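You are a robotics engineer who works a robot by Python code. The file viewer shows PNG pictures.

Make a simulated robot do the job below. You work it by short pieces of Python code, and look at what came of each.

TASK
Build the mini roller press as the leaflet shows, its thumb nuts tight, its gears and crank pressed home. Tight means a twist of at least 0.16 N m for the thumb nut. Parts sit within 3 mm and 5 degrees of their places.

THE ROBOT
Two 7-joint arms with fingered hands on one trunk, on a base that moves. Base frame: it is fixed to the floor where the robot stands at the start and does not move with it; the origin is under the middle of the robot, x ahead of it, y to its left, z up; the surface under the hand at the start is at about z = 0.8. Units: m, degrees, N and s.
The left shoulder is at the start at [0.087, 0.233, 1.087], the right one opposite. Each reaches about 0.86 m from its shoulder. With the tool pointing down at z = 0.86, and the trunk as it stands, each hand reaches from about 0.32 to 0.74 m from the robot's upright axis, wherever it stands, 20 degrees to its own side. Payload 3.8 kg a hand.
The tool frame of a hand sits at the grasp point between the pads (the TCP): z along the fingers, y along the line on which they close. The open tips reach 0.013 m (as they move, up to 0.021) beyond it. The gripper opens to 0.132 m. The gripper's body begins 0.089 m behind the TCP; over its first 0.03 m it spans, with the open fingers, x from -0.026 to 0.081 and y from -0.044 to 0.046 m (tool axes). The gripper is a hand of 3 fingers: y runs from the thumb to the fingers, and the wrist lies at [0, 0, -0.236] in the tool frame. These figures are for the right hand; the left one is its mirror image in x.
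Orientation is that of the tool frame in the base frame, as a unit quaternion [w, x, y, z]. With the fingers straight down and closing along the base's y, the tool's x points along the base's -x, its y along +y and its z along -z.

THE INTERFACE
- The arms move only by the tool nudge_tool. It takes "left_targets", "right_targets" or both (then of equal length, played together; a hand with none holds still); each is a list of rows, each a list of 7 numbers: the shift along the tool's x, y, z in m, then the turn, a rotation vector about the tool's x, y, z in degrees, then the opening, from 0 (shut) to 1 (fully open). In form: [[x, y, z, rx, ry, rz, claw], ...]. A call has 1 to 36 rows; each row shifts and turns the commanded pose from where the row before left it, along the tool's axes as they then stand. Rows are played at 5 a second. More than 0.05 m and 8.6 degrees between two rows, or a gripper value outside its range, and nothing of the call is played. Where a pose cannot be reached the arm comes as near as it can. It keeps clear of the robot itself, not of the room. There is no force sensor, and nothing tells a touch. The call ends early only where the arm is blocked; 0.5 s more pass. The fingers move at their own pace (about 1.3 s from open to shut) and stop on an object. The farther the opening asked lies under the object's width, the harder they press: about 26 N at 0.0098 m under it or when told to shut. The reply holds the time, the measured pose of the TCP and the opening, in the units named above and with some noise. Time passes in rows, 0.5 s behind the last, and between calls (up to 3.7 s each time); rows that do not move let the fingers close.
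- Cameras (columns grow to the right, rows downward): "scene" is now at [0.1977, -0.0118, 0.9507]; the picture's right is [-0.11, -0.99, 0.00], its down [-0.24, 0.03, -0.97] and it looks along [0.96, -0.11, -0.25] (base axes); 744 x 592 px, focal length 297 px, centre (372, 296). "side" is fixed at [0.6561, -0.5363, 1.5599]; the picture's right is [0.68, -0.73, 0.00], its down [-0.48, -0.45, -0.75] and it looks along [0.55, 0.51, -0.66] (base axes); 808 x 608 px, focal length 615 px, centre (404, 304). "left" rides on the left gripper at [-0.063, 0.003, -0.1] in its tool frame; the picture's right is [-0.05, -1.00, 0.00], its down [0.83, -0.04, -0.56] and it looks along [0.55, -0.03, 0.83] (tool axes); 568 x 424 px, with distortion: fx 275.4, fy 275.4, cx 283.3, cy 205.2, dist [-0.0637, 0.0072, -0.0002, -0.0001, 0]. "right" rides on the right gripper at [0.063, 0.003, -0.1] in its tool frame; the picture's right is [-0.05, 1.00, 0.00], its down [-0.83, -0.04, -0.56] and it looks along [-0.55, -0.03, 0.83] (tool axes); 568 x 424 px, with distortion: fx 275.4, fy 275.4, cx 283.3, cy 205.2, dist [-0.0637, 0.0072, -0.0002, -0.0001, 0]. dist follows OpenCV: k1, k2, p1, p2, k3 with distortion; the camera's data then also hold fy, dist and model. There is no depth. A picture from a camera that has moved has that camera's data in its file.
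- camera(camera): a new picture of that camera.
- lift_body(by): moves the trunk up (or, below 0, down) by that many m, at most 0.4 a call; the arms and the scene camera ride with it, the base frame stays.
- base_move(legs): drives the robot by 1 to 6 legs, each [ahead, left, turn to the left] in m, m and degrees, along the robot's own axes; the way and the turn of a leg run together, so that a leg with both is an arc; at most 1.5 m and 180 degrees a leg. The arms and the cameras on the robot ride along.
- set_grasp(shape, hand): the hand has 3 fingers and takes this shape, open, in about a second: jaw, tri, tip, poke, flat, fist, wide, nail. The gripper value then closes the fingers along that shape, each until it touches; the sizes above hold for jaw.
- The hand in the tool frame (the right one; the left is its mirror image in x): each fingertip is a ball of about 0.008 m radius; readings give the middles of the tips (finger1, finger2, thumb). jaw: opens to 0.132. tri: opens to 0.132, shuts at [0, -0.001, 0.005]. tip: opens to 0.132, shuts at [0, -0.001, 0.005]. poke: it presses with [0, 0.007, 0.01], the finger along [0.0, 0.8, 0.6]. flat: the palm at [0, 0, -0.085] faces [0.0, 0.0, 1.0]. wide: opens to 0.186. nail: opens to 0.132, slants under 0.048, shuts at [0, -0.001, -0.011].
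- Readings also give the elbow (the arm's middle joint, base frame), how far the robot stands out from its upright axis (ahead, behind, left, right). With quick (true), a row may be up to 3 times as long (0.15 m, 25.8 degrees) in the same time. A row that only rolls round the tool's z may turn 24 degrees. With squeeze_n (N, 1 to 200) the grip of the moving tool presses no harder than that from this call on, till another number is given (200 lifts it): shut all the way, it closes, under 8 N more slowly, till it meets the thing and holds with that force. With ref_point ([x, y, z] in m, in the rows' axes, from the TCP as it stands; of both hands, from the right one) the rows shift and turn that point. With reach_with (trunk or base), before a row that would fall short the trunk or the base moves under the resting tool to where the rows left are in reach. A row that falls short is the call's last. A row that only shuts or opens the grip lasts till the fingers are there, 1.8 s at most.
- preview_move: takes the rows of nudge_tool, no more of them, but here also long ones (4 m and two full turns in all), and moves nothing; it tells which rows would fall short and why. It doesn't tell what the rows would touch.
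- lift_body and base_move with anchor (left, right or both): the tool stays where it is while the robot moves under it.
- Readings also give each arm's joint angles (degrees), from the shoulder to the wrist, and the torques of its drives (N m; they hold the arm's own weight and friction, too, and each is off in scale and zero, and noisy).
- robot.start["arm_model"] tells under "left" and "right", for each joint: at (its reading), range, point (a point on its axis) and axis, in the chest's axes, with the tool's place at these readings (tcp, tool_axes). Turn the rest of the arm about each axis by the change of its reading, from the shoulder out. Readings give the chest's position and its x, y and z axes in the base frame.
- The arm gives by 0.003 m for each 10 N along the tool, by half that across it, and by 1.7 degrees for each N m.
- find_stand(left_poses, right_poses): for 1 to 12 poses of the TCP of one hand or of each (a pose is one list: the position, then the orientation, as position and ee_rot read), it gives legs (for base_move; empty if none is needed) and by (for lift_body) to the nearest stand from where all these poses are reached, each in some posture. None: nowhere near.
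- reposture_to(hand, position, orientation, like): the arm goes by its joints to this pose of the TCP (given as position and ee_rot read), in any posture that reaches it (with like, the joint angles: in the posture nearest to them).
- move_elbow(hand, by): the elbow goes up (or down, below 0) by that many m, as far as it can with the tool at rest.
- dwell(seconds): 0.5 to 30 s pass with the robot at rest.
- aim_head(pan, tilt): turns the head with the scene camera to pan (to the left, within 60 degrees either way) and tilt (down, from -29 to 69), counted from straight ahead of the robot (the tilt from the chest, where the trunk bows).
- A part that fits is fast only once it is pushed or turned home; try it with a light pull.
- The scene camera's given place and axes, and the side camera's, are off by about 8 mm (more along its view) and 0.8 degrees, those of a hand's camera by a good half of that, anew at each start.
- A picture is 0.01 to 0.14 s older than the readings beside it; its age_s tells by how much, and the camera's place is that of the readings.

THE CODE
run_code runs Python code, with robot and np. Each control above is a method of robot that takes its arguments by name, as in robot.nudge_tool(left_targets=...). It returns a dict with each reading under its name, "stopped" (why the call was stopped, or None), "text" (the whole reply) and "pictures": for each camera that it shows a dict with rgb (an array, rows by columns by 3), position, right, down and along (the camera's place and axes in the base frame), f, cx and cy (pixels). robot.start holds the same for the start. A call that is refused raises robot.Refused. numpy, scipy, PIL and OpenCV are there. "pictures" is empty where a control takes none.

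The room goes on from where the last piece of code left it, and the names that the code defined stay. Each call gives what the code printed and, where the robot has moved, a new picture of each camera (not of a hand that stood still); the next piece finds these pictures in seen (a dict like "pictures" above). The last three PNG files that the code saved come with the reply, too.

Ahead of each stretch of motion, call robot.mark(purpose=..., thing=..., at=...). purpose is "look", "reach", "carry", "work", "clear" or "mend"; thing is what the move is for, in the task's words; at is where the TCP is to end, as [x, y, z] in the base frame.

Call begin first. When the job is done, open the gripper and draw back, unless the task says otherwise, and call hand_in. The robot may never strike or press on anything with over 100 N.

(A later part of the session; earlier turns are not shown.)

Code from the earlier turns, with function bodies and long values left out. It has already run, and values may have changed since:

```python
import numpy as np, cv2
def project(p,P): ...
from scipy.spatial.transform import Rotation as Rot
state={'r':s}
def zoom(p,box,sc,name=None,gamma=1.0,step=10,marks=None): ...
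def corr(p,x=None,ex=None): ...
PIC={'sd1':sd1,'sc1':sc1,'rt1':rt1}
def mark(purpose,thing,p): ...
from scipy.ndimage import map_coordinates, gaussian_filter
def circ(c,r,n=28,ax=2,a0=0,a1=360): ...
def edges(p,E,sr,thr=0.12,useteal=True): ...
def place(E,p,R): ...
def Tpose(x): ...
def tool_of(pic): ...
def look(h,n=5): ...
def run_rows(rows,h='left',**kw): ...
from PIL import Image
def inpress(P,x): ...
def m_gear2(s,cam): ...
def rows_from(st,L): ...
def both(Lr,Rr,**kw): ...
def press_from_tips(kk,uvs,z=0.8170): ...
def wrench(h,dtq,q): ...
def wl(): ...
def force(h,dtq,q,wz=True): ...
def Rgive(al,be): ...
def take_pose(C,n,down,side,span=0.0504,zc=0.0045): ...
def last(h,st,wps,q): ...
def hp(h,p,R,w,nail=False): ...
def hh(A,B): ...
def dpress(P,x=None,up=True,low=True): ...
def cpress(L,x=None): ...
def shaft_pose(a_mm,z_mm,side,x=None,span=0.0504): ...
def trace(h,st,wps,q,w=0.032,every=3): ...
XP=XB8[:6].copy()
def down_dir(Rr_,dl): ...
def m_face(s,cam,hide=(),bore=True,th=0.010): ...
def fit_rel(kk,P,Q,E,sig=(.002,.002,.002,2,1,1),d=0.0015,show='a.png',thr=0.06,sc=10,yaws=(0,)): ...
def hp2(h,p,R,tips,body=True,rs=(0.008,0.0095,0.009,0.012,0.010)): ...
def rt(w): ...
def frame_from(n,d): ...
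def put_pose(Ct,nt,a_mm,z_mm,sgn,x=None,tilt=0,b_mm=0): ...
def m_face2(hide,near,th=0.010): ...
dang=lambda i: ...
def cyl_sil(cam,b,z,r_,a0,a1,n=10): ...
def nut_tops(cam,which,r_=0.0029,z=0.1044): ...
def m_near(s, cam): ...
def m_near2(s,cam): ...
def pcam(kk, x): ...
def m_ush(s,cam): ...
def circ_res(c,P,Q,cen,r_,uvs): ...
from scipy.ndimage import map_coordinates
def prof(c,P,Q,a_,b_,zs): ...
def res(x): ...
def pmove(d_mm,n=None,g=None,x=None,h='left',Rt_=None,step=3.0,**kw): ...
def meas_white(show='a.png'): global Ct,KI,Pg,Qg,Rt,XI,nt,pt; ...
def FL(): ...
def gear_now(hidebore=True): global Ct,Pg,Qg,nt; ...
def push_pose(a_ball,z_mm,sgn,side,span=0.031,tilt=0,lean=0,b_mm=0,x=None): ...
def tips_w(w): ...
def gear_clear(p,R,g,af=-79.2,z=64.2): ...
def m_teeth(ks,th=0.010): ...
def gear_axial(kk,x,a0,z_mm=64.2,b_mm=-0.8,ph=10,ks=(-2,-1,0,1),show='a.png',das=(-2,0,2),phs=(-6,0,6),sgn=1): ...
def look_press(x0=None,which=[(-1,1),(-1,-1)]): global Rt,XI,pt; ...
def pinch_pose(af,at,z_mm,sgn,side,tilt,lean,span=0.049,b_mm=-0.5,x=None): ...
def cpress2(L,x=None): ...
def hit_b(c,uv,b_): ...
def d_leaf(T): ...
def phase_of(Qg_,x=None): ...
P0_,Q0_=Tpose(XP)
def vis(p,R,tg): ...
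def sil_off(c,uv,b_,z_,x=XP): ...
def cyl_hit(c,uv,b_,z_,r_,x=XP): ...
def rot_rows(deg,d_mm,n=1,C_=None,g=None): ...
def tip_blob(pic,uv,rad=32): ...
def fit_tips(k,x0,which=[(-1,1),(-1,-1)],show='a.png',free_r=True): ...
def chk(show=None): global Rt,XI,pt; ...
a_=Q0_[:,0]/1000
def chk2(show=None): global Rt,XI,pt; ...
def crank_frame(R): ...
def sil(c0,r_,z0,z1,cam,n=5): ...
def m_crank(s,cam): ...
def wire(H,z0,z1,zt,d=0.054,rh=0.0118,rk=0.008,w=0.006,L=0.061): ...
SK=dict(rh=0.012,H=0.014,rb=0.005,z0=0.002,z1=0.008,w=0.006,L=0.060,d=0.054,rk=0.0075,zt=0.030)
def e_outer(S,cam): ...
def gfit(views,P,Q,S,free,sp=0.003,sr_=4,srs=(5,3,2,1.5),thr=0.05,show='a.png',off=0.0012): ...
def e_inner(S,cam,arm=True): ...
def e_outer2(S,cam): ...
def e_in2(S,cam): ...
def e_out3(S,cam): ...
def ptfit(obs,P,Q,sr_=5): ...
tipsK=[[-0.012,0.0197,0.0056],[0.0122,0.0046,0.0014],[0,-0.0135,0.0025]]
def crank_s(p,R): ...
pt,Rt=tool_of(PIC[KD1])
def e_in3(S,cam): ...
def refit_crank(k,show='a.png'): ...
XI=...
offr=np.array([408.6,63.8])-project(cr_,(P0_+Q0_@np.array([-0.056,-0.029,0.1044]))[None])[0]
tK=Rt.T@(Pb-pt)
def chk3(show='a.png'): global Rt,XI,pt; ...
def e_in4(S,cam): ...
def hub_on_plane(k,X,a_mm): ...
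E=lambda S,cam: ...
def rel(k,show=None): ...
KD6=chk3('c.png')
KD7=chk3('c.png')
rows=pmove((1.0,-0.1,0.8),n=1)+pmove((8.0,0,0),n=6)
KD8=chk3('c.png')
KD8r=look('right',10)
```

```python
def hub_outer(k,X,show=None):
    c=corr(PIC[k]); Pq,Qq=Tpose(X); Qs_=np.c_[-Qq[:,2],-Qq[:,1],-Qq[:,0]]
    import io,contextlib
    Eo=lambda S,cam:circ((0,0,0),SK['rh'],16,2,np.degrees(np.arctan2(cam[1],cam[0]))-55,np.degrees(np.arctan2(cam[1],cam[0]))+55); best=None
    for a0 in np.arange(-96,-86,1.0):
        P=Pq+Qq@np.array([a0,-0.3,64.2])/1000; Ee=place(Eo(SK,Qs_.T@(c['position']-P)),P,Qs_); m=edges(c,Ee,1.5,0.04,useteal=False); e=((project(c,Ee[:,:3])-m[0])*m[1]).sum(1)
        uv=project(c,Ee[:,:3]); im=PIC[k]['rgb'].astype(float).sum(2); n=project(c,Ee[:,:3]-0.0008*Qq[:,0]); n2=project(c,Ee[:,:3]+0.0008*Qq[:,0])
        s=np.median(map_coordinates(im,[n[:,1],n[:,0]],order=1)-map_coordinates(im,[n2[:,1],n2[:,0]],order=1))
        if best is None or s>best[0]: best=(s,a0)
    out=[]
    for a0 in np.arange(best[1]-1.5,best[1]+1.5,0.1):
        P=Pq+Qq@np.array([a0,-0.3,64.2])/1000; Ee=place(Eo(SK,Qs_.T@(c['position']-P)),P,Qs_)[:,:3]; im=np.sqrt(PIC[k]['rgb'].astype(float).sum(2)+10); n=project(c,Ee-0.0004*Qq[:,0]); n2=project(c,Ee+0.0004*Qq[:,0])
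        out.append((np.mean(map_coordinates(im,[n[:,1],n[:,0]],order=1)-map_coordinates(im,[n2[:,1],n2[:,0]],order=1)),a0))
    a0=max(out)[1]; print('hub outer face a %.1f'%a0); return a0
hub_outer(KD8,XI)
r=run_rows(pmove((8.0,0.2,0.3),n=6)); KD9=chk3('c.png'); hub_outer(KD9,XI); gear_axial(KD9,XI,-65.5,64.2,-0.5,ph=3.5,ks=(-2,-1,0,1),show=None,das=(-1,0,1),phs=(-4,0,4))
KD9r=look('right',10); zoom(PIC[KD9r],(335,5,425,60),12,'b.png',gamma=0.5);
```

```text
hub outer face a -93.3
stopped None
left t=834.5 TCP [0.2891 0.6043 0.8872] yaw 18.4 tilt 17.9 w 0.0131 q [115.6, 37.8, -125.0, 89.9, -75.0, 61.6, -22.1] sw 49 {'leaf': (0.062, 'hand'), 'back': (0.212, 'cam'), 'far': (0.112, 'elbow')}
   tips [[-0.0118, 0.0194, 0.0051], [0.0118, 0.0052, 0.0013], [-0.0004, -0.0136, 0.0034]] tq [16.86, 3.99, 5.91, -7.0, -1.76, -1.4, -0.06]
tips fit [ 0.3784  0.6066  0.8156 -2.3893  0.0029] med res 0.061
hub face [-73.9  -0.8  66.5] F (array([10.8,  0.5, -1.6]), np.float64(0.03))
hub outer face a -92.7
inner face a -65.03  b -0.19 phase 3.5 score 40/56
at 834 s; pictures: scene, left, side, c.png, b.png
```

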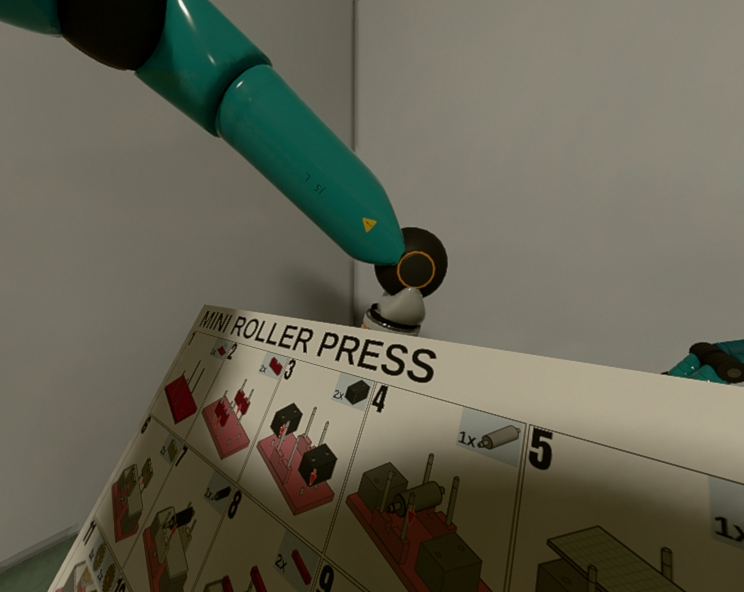

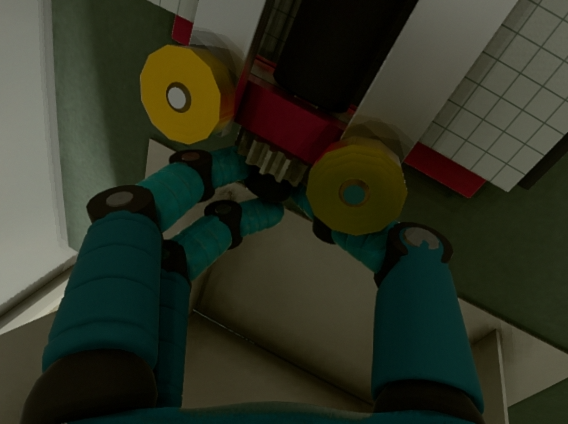

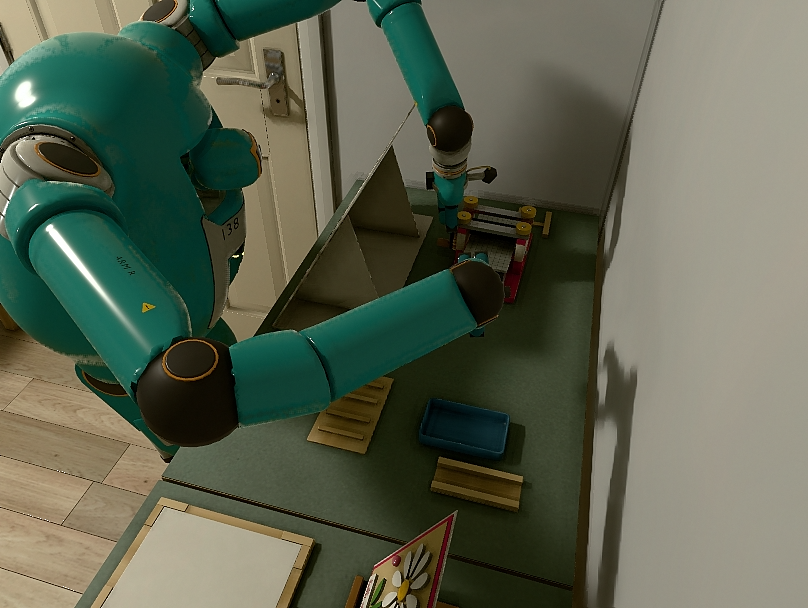

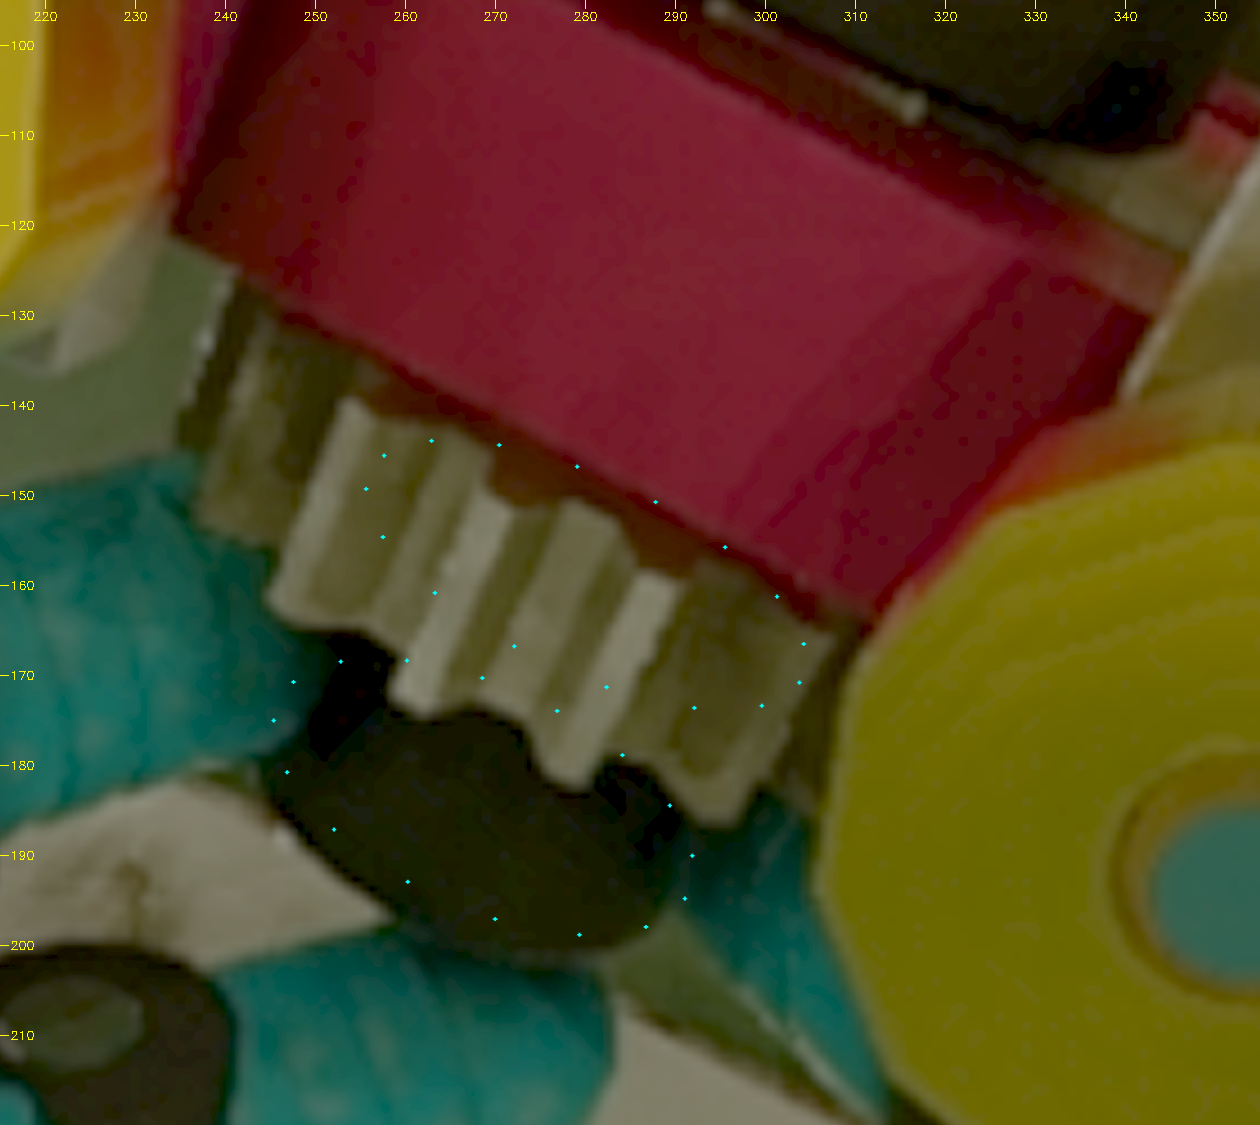

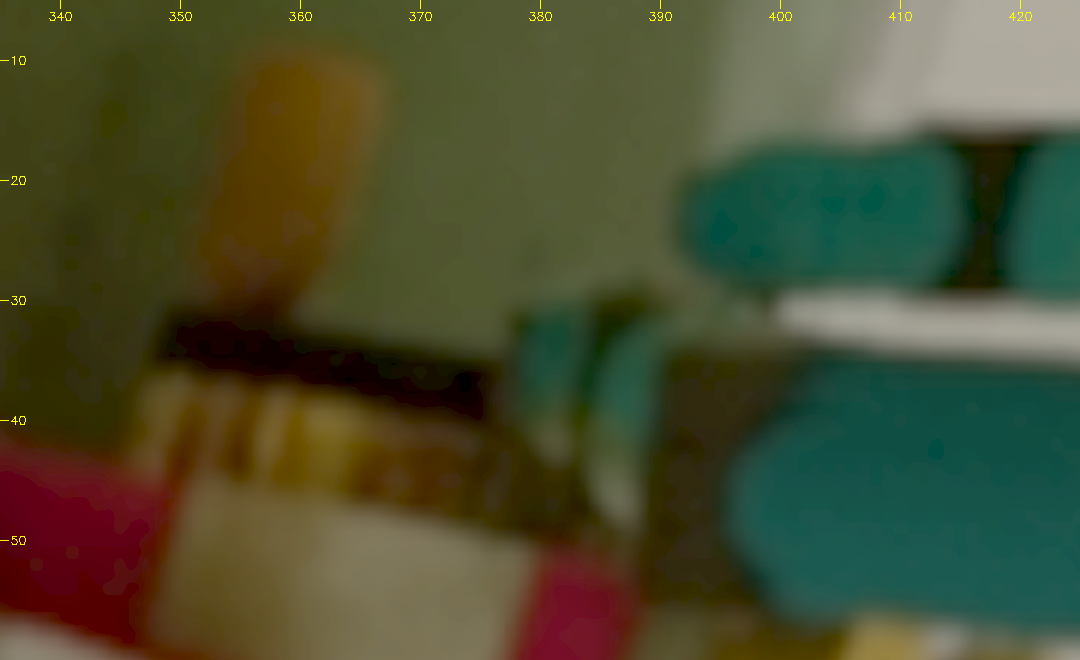

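```python
def edge_a(k,X,segs,r_=0.0118):
    c=corr(PIC[k]); im=np.sqrt(gaussian_filter(PIC[k]['rgb'].astype(float).sum(2),0.5)+10); out=[]
    for (u0,v0),(u1,v1) in segs:
        t=np.linspace(0,1,81); U=u0+(u1-u0)*t; V=v0+(v1-v0)*t; p=map_coordinates(im,[V,U],order=1); mid=(p[:8].mean()+p[-8:].mean())/2; i=np.argmax(p>mid)
        out.append(cyl_hit(c,(U[i],V[i]),-0.3,64.2,r_*1000,X)[0])
    return out
for k,segs in[(KD7,[((253,183),(249,189)),((257,188),(254,194))]),(KD8,[((253,184),(249,190)),((257,188),(254,194)),((260,191),(257,197))]),(KD9,[((251,186),(247,192)),((255,190),(252,196)),((258,192),(255.5,197.5))])]:
    X=fit_tips(k,XP,show=None); print(k,edge_a(k,X,segs),inpress(tool_of(PIC[k])[0]+tool_of(PIC[k])[1]@tK,X))
print([inpress(pt+Rt@np.array(t),XI).tolist() for t in tipsK],cpress2([l for l in hp2('left',pt,Rt,tipsK) if l[2] not in('tip','dl')],XI))
```

```text
tips fit [ 0.378   0.6074  0.8168 -2.4049  0.003 ] med res 0.026
lt322 [np.float64(-101.3), np.float64(-101.3)] [-86.2  -0.3  66.2]
tips fit [ 0.3779  0.6075  0.817  -2.3757  0.0029] med res 0.051
lt323 [np.float64(-93.0), np.float64(-93.1), np.float64(-93.1)] [-77.7  -0.8  65.9]
tips fit [ 0.3784  0.6066  0.8156 -2.3893  0.0029] med res 0.061
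lt325 [np.float64(-90.6), np.float64(-90.6), np.float64(-90.5)] [-73.9  -0.8  66.5]
[[-83.3, 16.5, 71.1], [-100.8, -6.3, 68.8], [-83.3, -18.1, 63.3]] (0.0001, 'tie', 'mid')
at 834 s; pictures: none, as the robot has not moved
```

```python
rows=pmove((-6.0,0,-0.2),n=3)+[[0,0,0,0,0,0,0.19]]+pmove((-4.0,0,0),n=2,g=0.19)
r=run_rows(rows); KD10=chk3('c.png'); print([inpress(pt+Rt@np.array(t),XI).tolist() for t in state['r']['left_fingertips']])
KD10r=look('right',10); zoom(PIC[KD10r],(335,5,425,60),12,'b.png',gamma=0.5);
```

```text
stopped None
left t=836.7 TCP [0.2828 0.604  0.8852] yaw 18.4 tilt 17.8 w 0.0267 q [116.0, 38.5, -125.4, 92.1, -76.1, 60.7, -20.5] sw 49 {'leaf': (0.054, 'hand'), 'back': (0.219, 'cam'), 'far': (0.108, 'elbow')}
   tips [[-0.0117, 0.021, 0.0049], [0.0126, 0.02, 0.0049], [-0.0002, -0.0219, 0.0038]] tq [15.05, 4.18, 4.27, -2.92, -0.12, 0.13, 0.02]
tips fit [ 0.3776  0.6062  0.8167 -2.4631  0.0029] med res 0.049
hub face [-78.9  -0.6  65.6] F (array([0.4, 0.2, 0.6]), np.float64(0.08))
[[-89.0, 17.5, 71.2], [-111.6, 8.7, 68.8], [-85.3, -24.9, 58.7]]
at 837 s; pictures: scene, left, side, c.png, b.png
```

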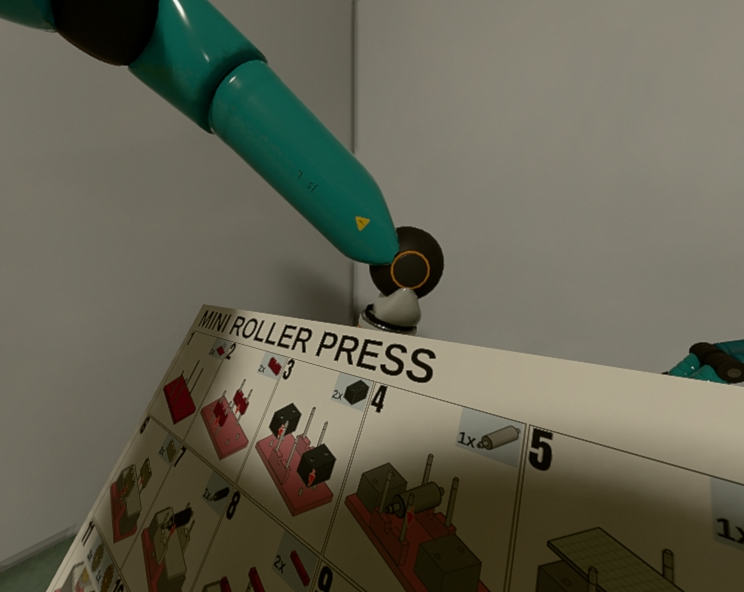

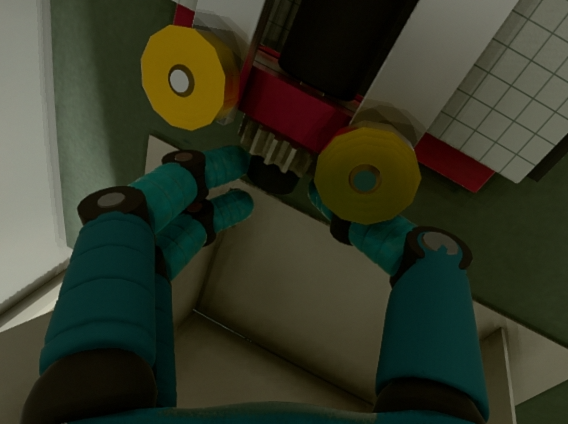

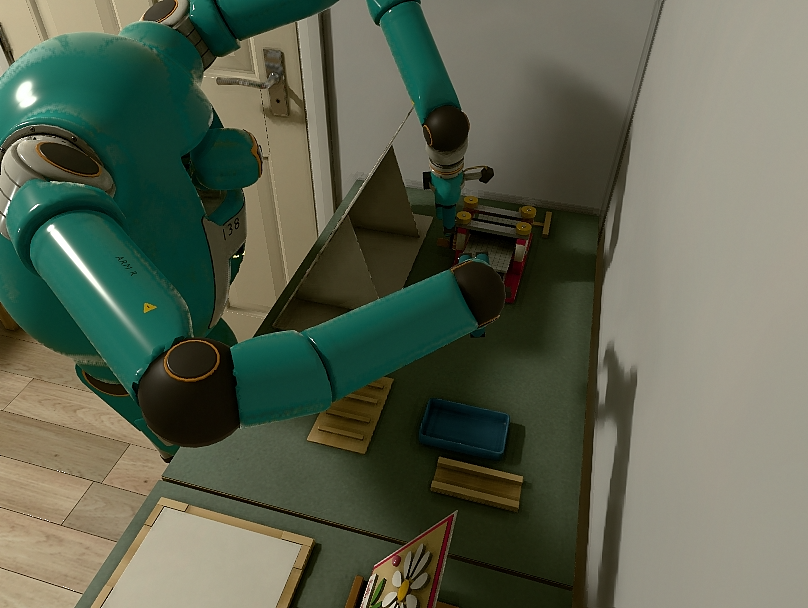

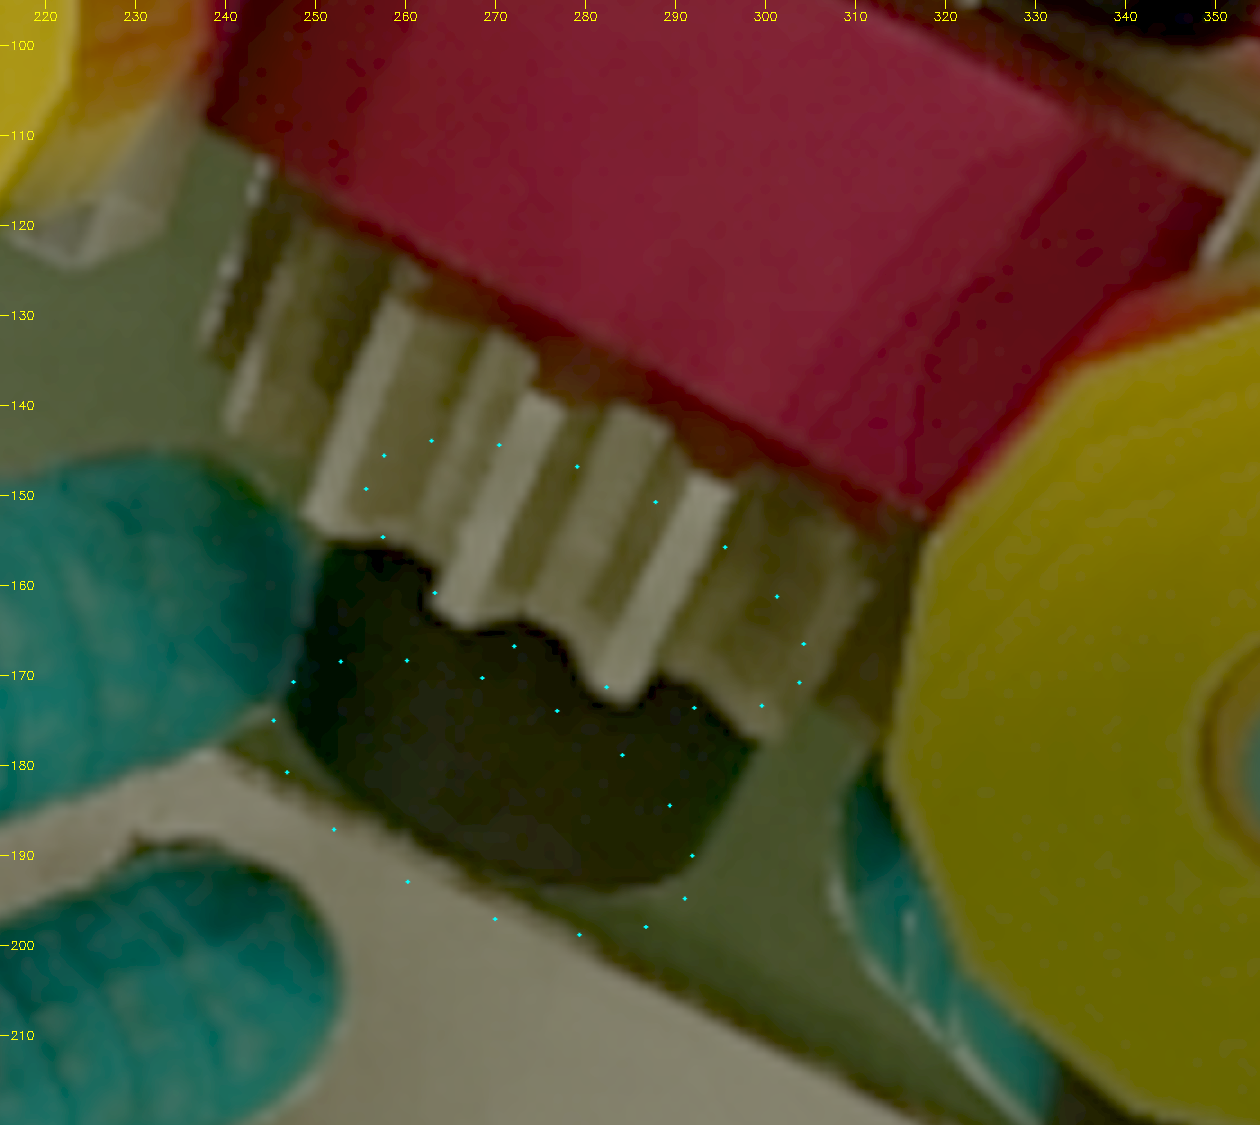

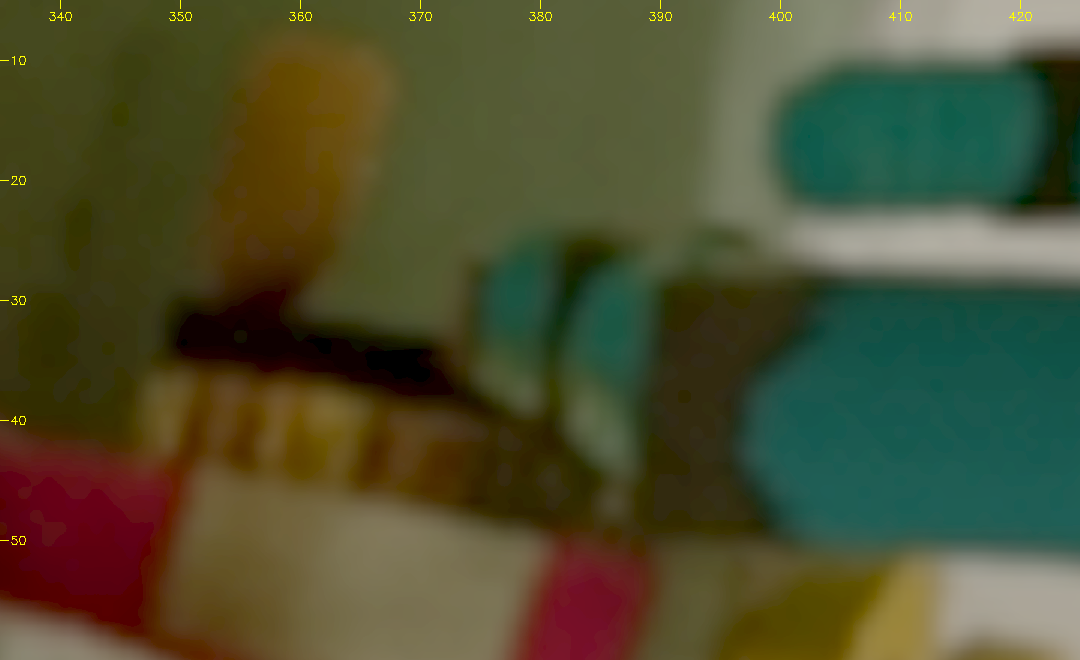

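```python
print(edge_a(KD10,XI,[((253,177),(249,183)),((259,182),(256,188)),((284,190),(284,197))])); gear_axial(KD10,XI,-65.5,64.2,-0.5,ph=3.5,ks=(-2,-1,0,1),show=None,das=(-1,0,1),phs=(-4,0,4))
tq0=np.array(state['r']['left_joint torques'])
r=run_rows(pmove((0.6,0,0),n=1,g=0.18)+[[0,0,0,0,0,0,0.05]],squeeze_n=22); print(FL())
r=run_rows(pmove((7.0,0,0),n=5)); KD11=chk3('c.png'); print([inpress(pt+Rt@np.array(t),XI).tolist() for t in state['r']['left_fingertips']])
KD11r=look('right',10); zoom(PIC[KD11r],(335,5,425,60),12,'b.png',gamma=0.5);
```

```text
[np.float64(-90.9), np.float64(-91.1), np.float64(-90.0)]
inner face a -65.13  b -0.25 phase 3.4 score 46/56
stopped None
left t=837.8 TCP [0.2847 0.603  0.8841] yaw 18.6 tilt 17.8 w 0.0175 q [115.9, 38.5, -125.3, 91.8, -76.1, 60.8, -20.7] sw 49 {'leaf': (0.056, 'hand'), 'back': (0.217, 'cam'), 'far': (0.108, 'elbow')}
   tips [[-0.0124, 0.019, 0.0042], [0.012, 0.0027, -0.001], [-0.0004, -0.0125, 0.0018]] tq [15.32, 4.06, 3.83, -3.45, -0.3, 0.56, -0.04]
(array([-0.5,  1.3,  1.1]), np.float64(-0.09))
stopped None
left t=839.4 TCP [0.2863 0.6041 0.8847] yaw 18.6 tilt 17.9 w 0.0133 q [115.5, 38.0, -125.0, 90.5, -75.4, 61.5, -21.5] sw 49 {'leaf': (0.058, 'fore'), 'back': (0.215, 'cam'), 'far': (0.11, 'elbow')}
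   tips [[-0.0123, 0.0207, 0.0057], [0.0117, 0.0003, 0.0007], [0.0, -0.0108, 0.0024]] tq [17.33, 4.68, 5.22, -6.97, -2.07, -1.16, -0.04]
tips fit [ 0.3795  0.6066  0.8157 -2.4168  0.0029] med res 0.039
hub face [-76.2  -0.6  65.3] F (array([10.6,  1.8, -1.5]), np.float64(-0.09))
[[-85.8, 17.7, 70.1], [-101.2, -10.0, 66.9], [-86.5, -15.5, 62.9]]
at 839 s; pictures: scene, left, side, c.png, b.png
```

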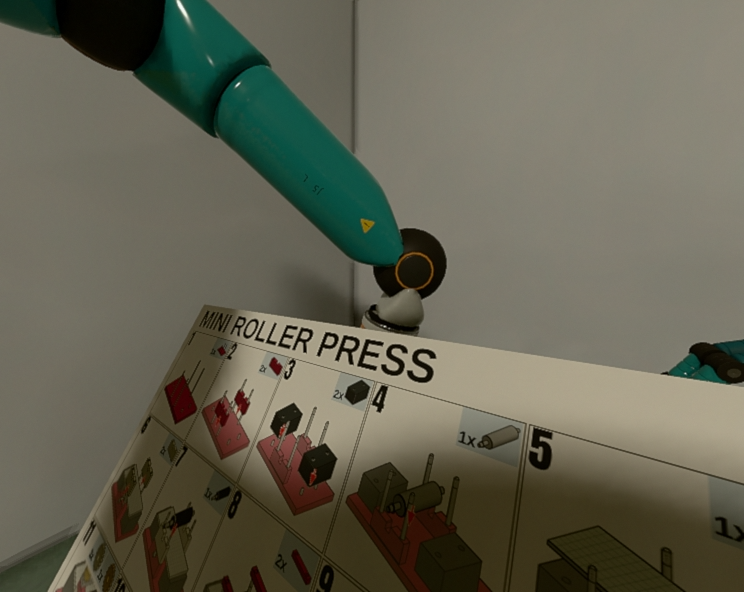

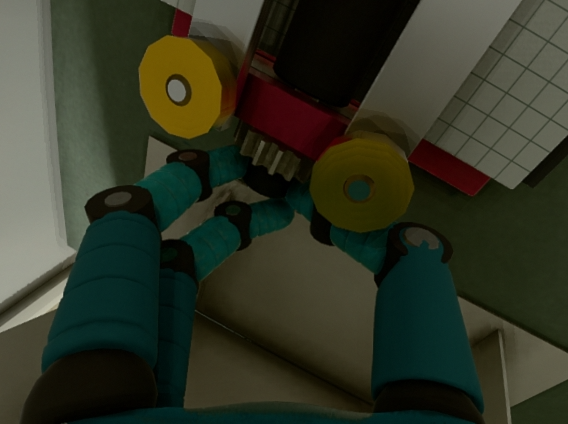

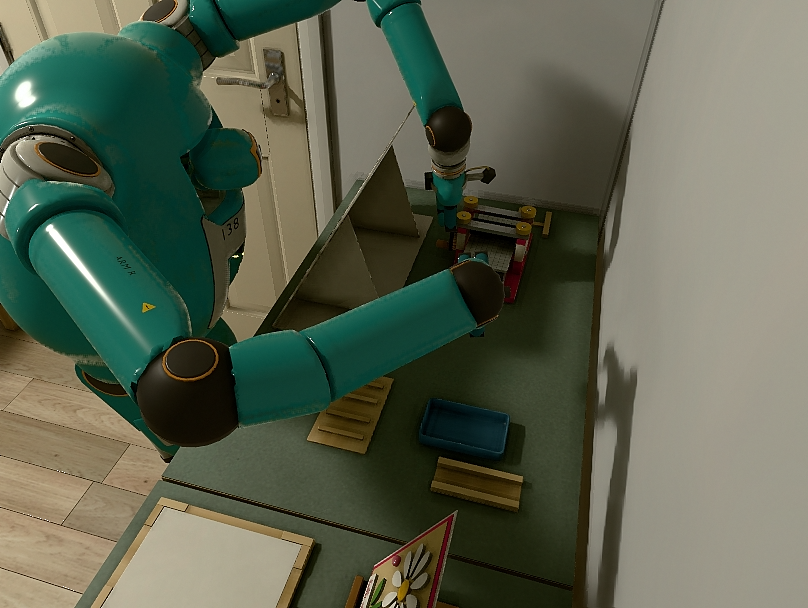

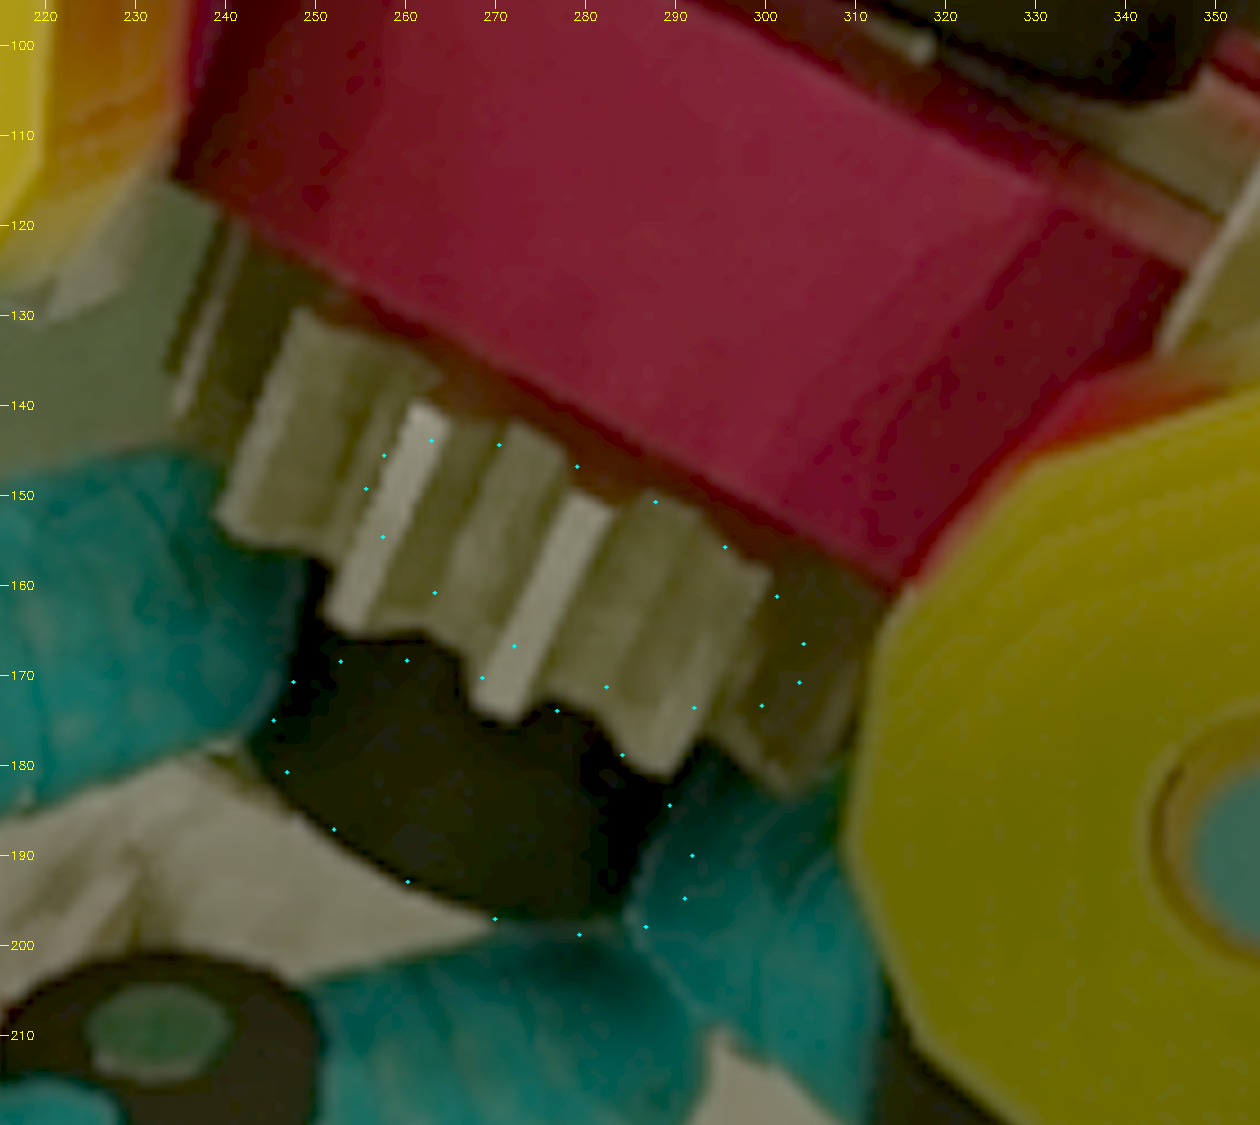

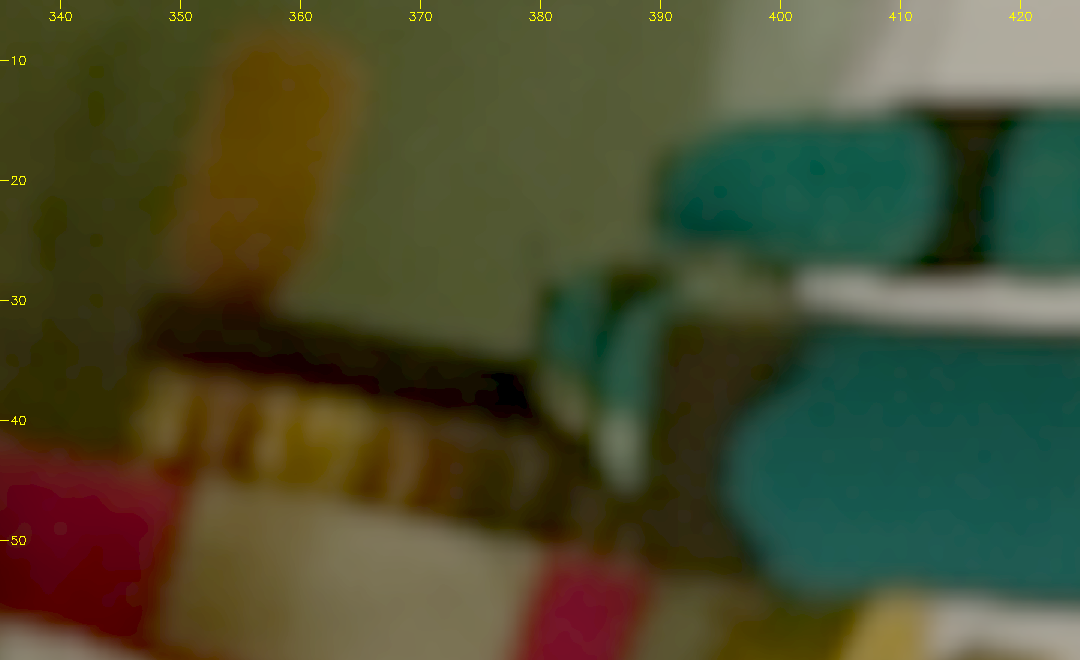

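```python
print(edge_a(KD11,XI,[((252,183),(248,189)),((258,187),(255,194)),((264,191),(262,198))])); gear_axial(KD11,XI,-65.2,64.2,-0.5,ph=10,ks=(-2,-1,0,1),show=None,das=(-1,0,1),phs=(-4,0,4))
r=run_rows(pmove((5.3,0,0),n=4)); KD12=chk3('c.png'); print([inpress(pt+Rt@np.array(t),XI).tolist() for t in state['r']['left_fingertips']])
gear_axial(KD12,XI,-65.2,64.2,-0.5,ph=10,ks=(-2,-1,0,1),show=None,das=(-1,0,1),phs=(-4,0,4))
KD12r=look('right',10); zoom(PIC[KD12r],(335,5,425,60),12,'b.png',gamma=0.5);
```

```text
[np.float64(-90.9), np.float64(-90.6), np.float64(-90.3)]
inner face a -65.08  b 0.73 phase 11.8 score 43/56
stopped None
left t=840.4 TCP [0.2884 0.603  0.8853] yaw 18.5 tilt 17.9 w 0.0133 q [115.1, 37.6, -124.7, 89.5, -74.9, 62.0, -22.2] sw 48 {'leaf': (0.061, 'fore'), 'back': (0.212, 'cam'), 'far': (0.112, 'elbow')}
   tips [[-0.0123, 0.0207, 0.0057], [0.0123, 0.0005, 0.0001], [0.0, -0.0108, 0.0024]] tq [18.21, 4.62, 5.97, -9.35, -3.0, -2.16, -0.13]
tips fit [ 0.3779  0.6076  0.8162 -2.3142  0.0029] med res 0.057
hub face [-75.1  -0.8  64.9] F (array([16.8,  2. , -3.4]), np.float64(-0.12))
[[-84.7, 17.5, 69.8], [-100.7, -10.4, 67.3], [-85.4, -15.7, 62.7]]
inner face a -65.05  b 0.71 phase 11.7 score 39/56
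at 840 s; pictures: scene, side, c.png, b.png
```

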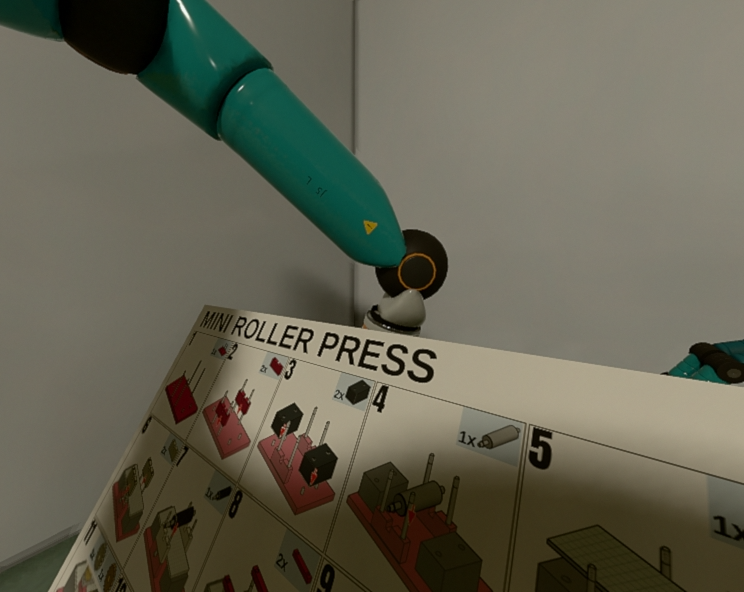

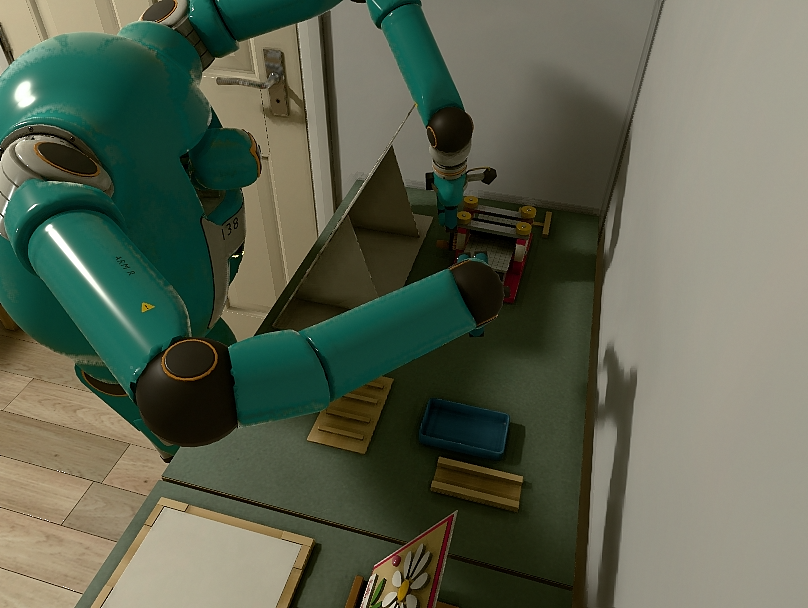

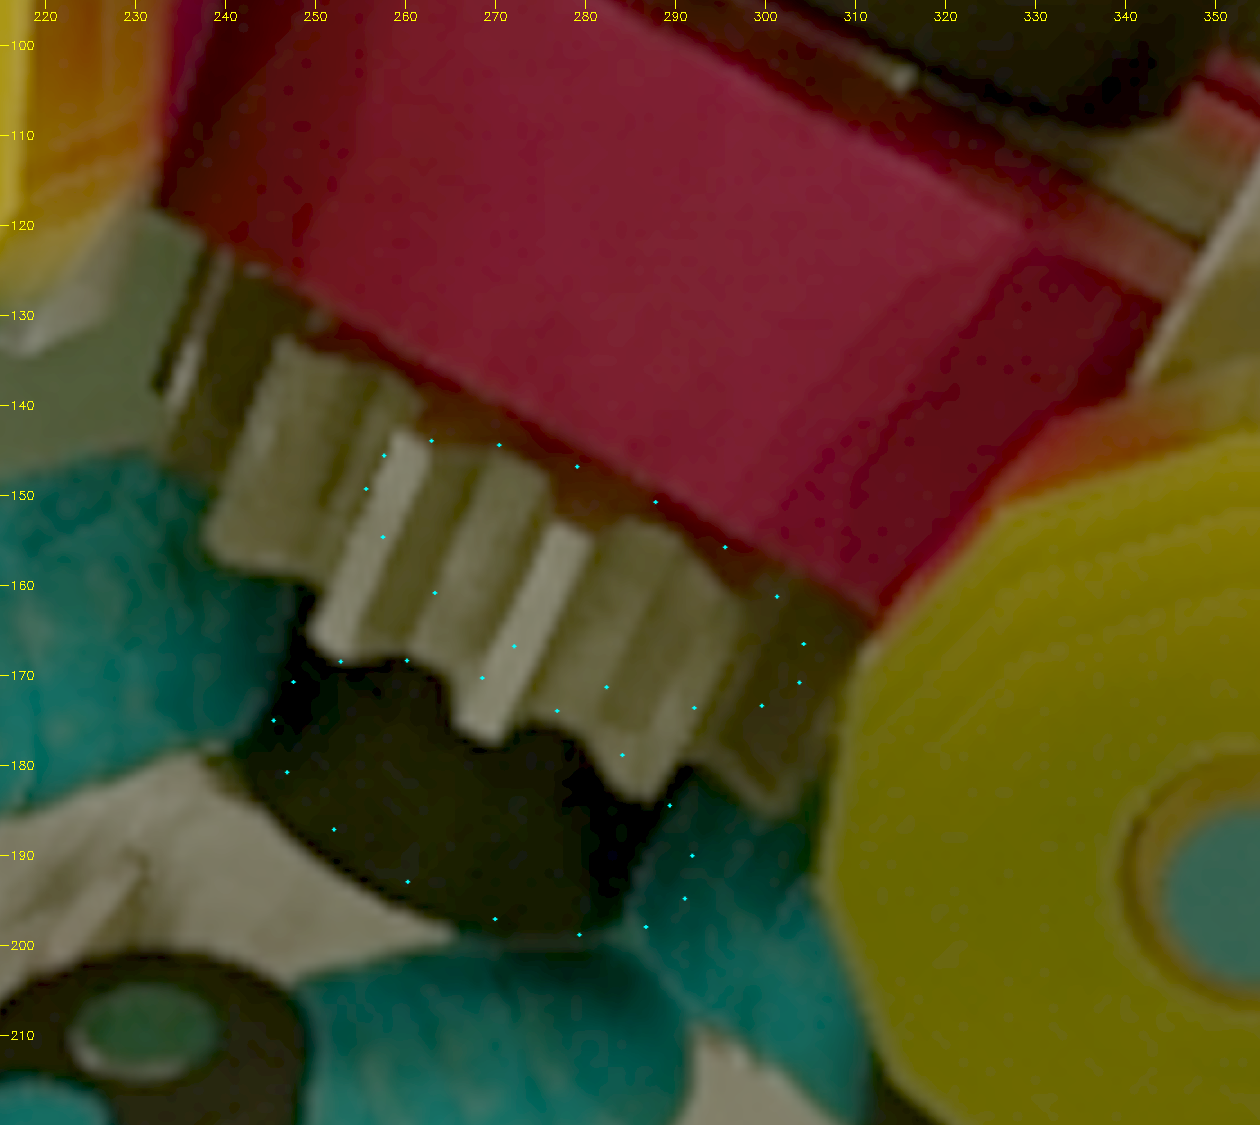

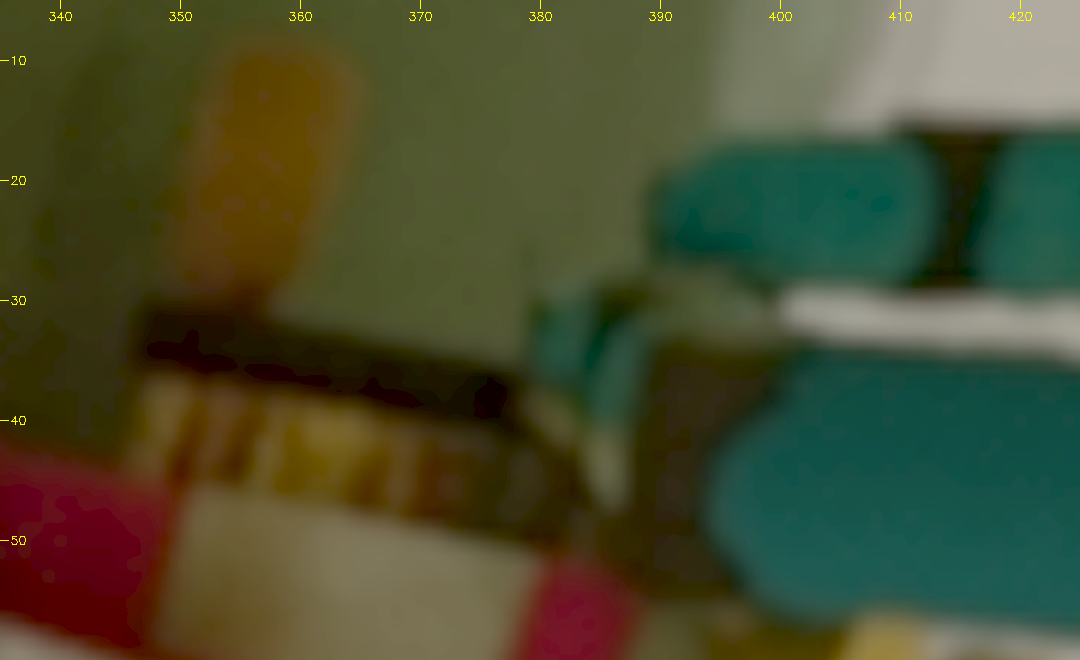

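```python
print(edge_a(KD12,XI,[((251,185),(247,191)),((257,189),(254,196)),((262,193),(260,199))]))
ims=[]
for k in(KD10,KD12):
    X=fit_tips(k,XP,show=None); Pq,Qq=Tpose(X); pts=Pq+np.array([[-0.044,-0.094,0.047],[-0.044,-0.094,0.0445],[-0.0663,-0.109,0]])@Qq.T
    ims.append(zoom(PIC[k],(450,130,568,215),6,None,gamma=0.6,marks=project(corr(PIC[k]),pts)))
Image.fromarray(np.hstack(ims)).save('a.png')
ims=[]
for k,angs in((KD10r,(0,)),(KD12r,(0,-8))):
    c=corr(PIC[k]); im=PIC[k]['rgb'].astype(float)
    for an in angs:
        Qc_=np.c_[-Q0_[:,2],-Q0_[:,1],-Q0_[:,0]]; Qc_=Rot.from_rotvec(Q0_[:,0]*np.radians(an)).as_matrix()@Qc_; Pc_=P0_+Q0_@np.array([-0.0766,0,0.0642])
        ref=P0_+Q0_@np.array([-0.056,-0.029,0.1044]); uvr=project(c,ref[None])[0]
        Wp=Pc_+np.vstack([circ((0.055,0,0.033),0.008,12),circ((0.055,0,0.009),0.008,12)])[:,:3]@Qc_.T; print(an,inpress(Pc_+Qc_@np.array([0.055,0,0]),XP))
        ims.append(zoom(c,(340,0,425,80),6,None,gamma=0.5,marks=np.vstack([project(c,Wp),uvr])+offr))
Image.fromarray(np.hstack(ims)).save('b.png')
```

```text
[np.float64(-90.9), np.float64(-90.5), np.float64(-90.3)]
tips fit [ 0.3776  0.6062  0.8167 -2.4631  0.0029] med res 0.049
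tips fit [ 0.3779  0.6076  0.8162 -2.3142  0.0029] med res 0.057
0 [-76.6   0.    9.2]
0 [-76.6   0.    9.2]
-8 [-76.6  -7.7   9.7]
at 840 s; pictures: a.png, b.png
```

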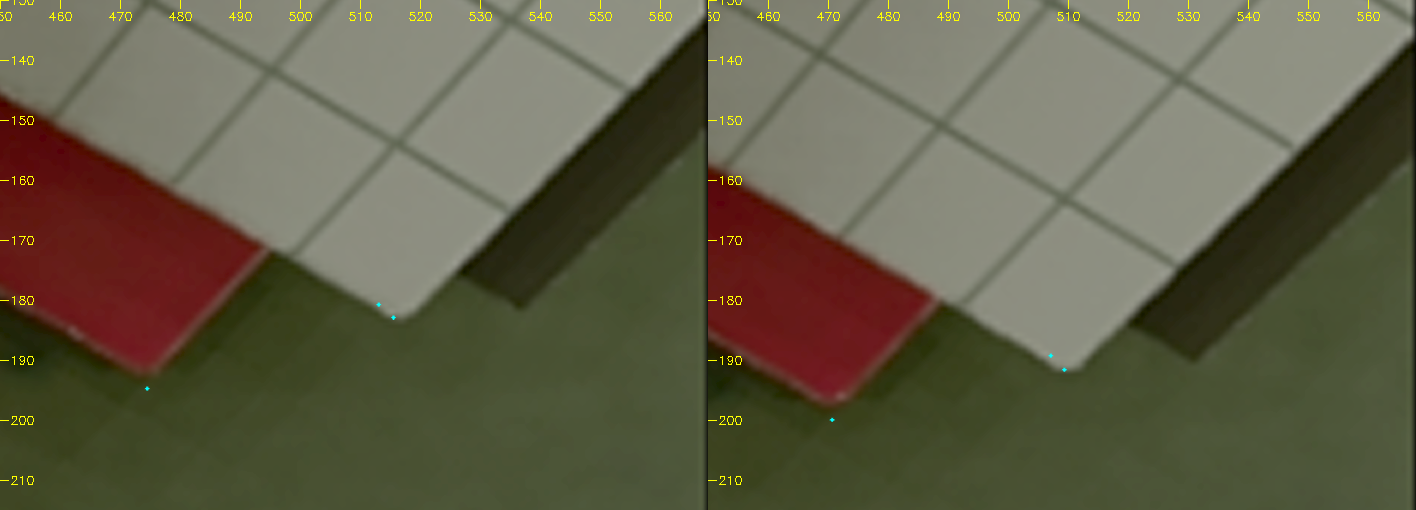

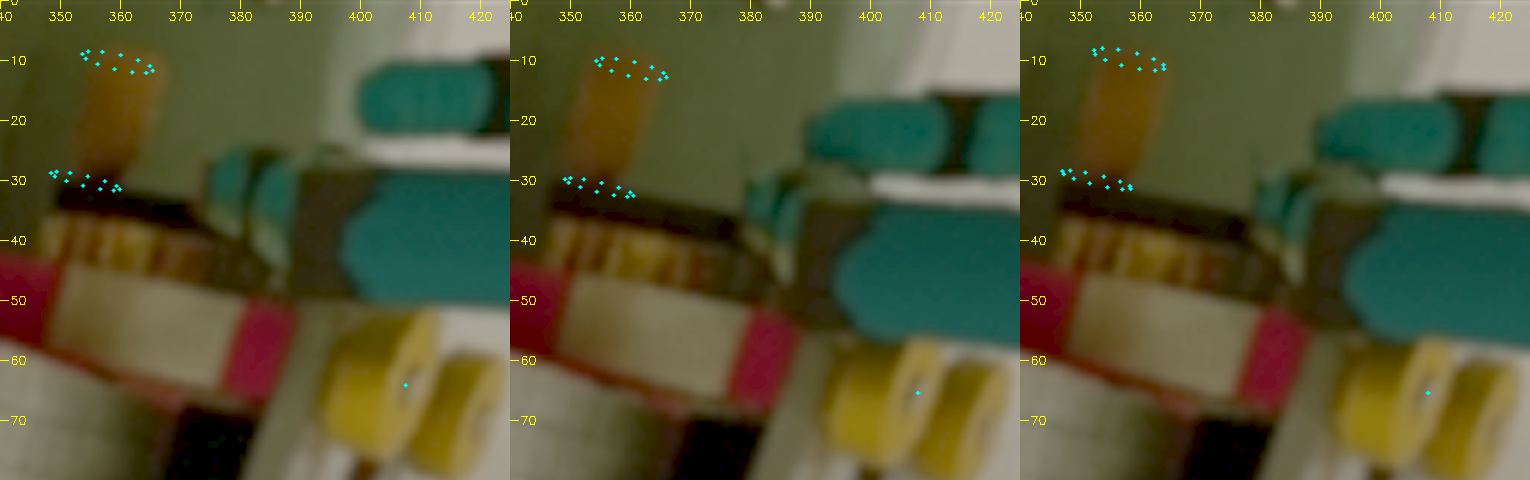

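```python
mark('work','crank',pt-8*a_)
r=run_rows(pmove((-12.3,0,0),n=4)+pmove((-6.5,0,0),n=5)); KD13=chk3('c.png'); print([inpress(pt+Rt@np.array(t),XI).tolist() for t in state['r']['left_fingertips']])
gear_axial(KD13,XI,-67.5,64.2,-0.5,ph=10,ks=(-2,-1,0,1),show=None,das=(-2,0,2),phs=(-4,0,4))
KD13r=look('right',10); zoom(PIC[KD13r],(335,5,425,60),12,'b.png',gamma=0.5);
```

```text
stopped None
left t=842.6 TCP [0.2775 0.6054 0.8854] yaw 18.5 tilt 17.7 w 0.0129 q [116.2, 39.2, -125.5, 93.7, -77.0, 60.5, -19.4] sw 49 {'leaf': (0.049, 'hand'), 'back': (0.225, 'cam'), 'far': (0.106, 'elbow')}
   tips [[-0.0123, 0.0194, 0.0052], [0.0123, 0.0005, 0.0001], [-0.0004, -0.0127, 0.0036]] tq [14.16, 3.96, 3.89, -2.14, 0.12, 0.17, 0.04]
tips fit [ 0.3778  0.6071  0.8155 -2.3686  0.003 ] med res 0.020
hub face [-85.   -0.2  65.3] F (array([-1.2, -0.2, -1.3]), np.float64(-0.0))
[[-94.1, 16.9, 70.1], [-110.7, -9.7, 67.3], [-94.4, -16.2, 61.2]]
inner face a -68.10  b 0.51 phase 7.9 score 49/56
at 843 s; pictures: scene, left, side, c.png, b.png
```

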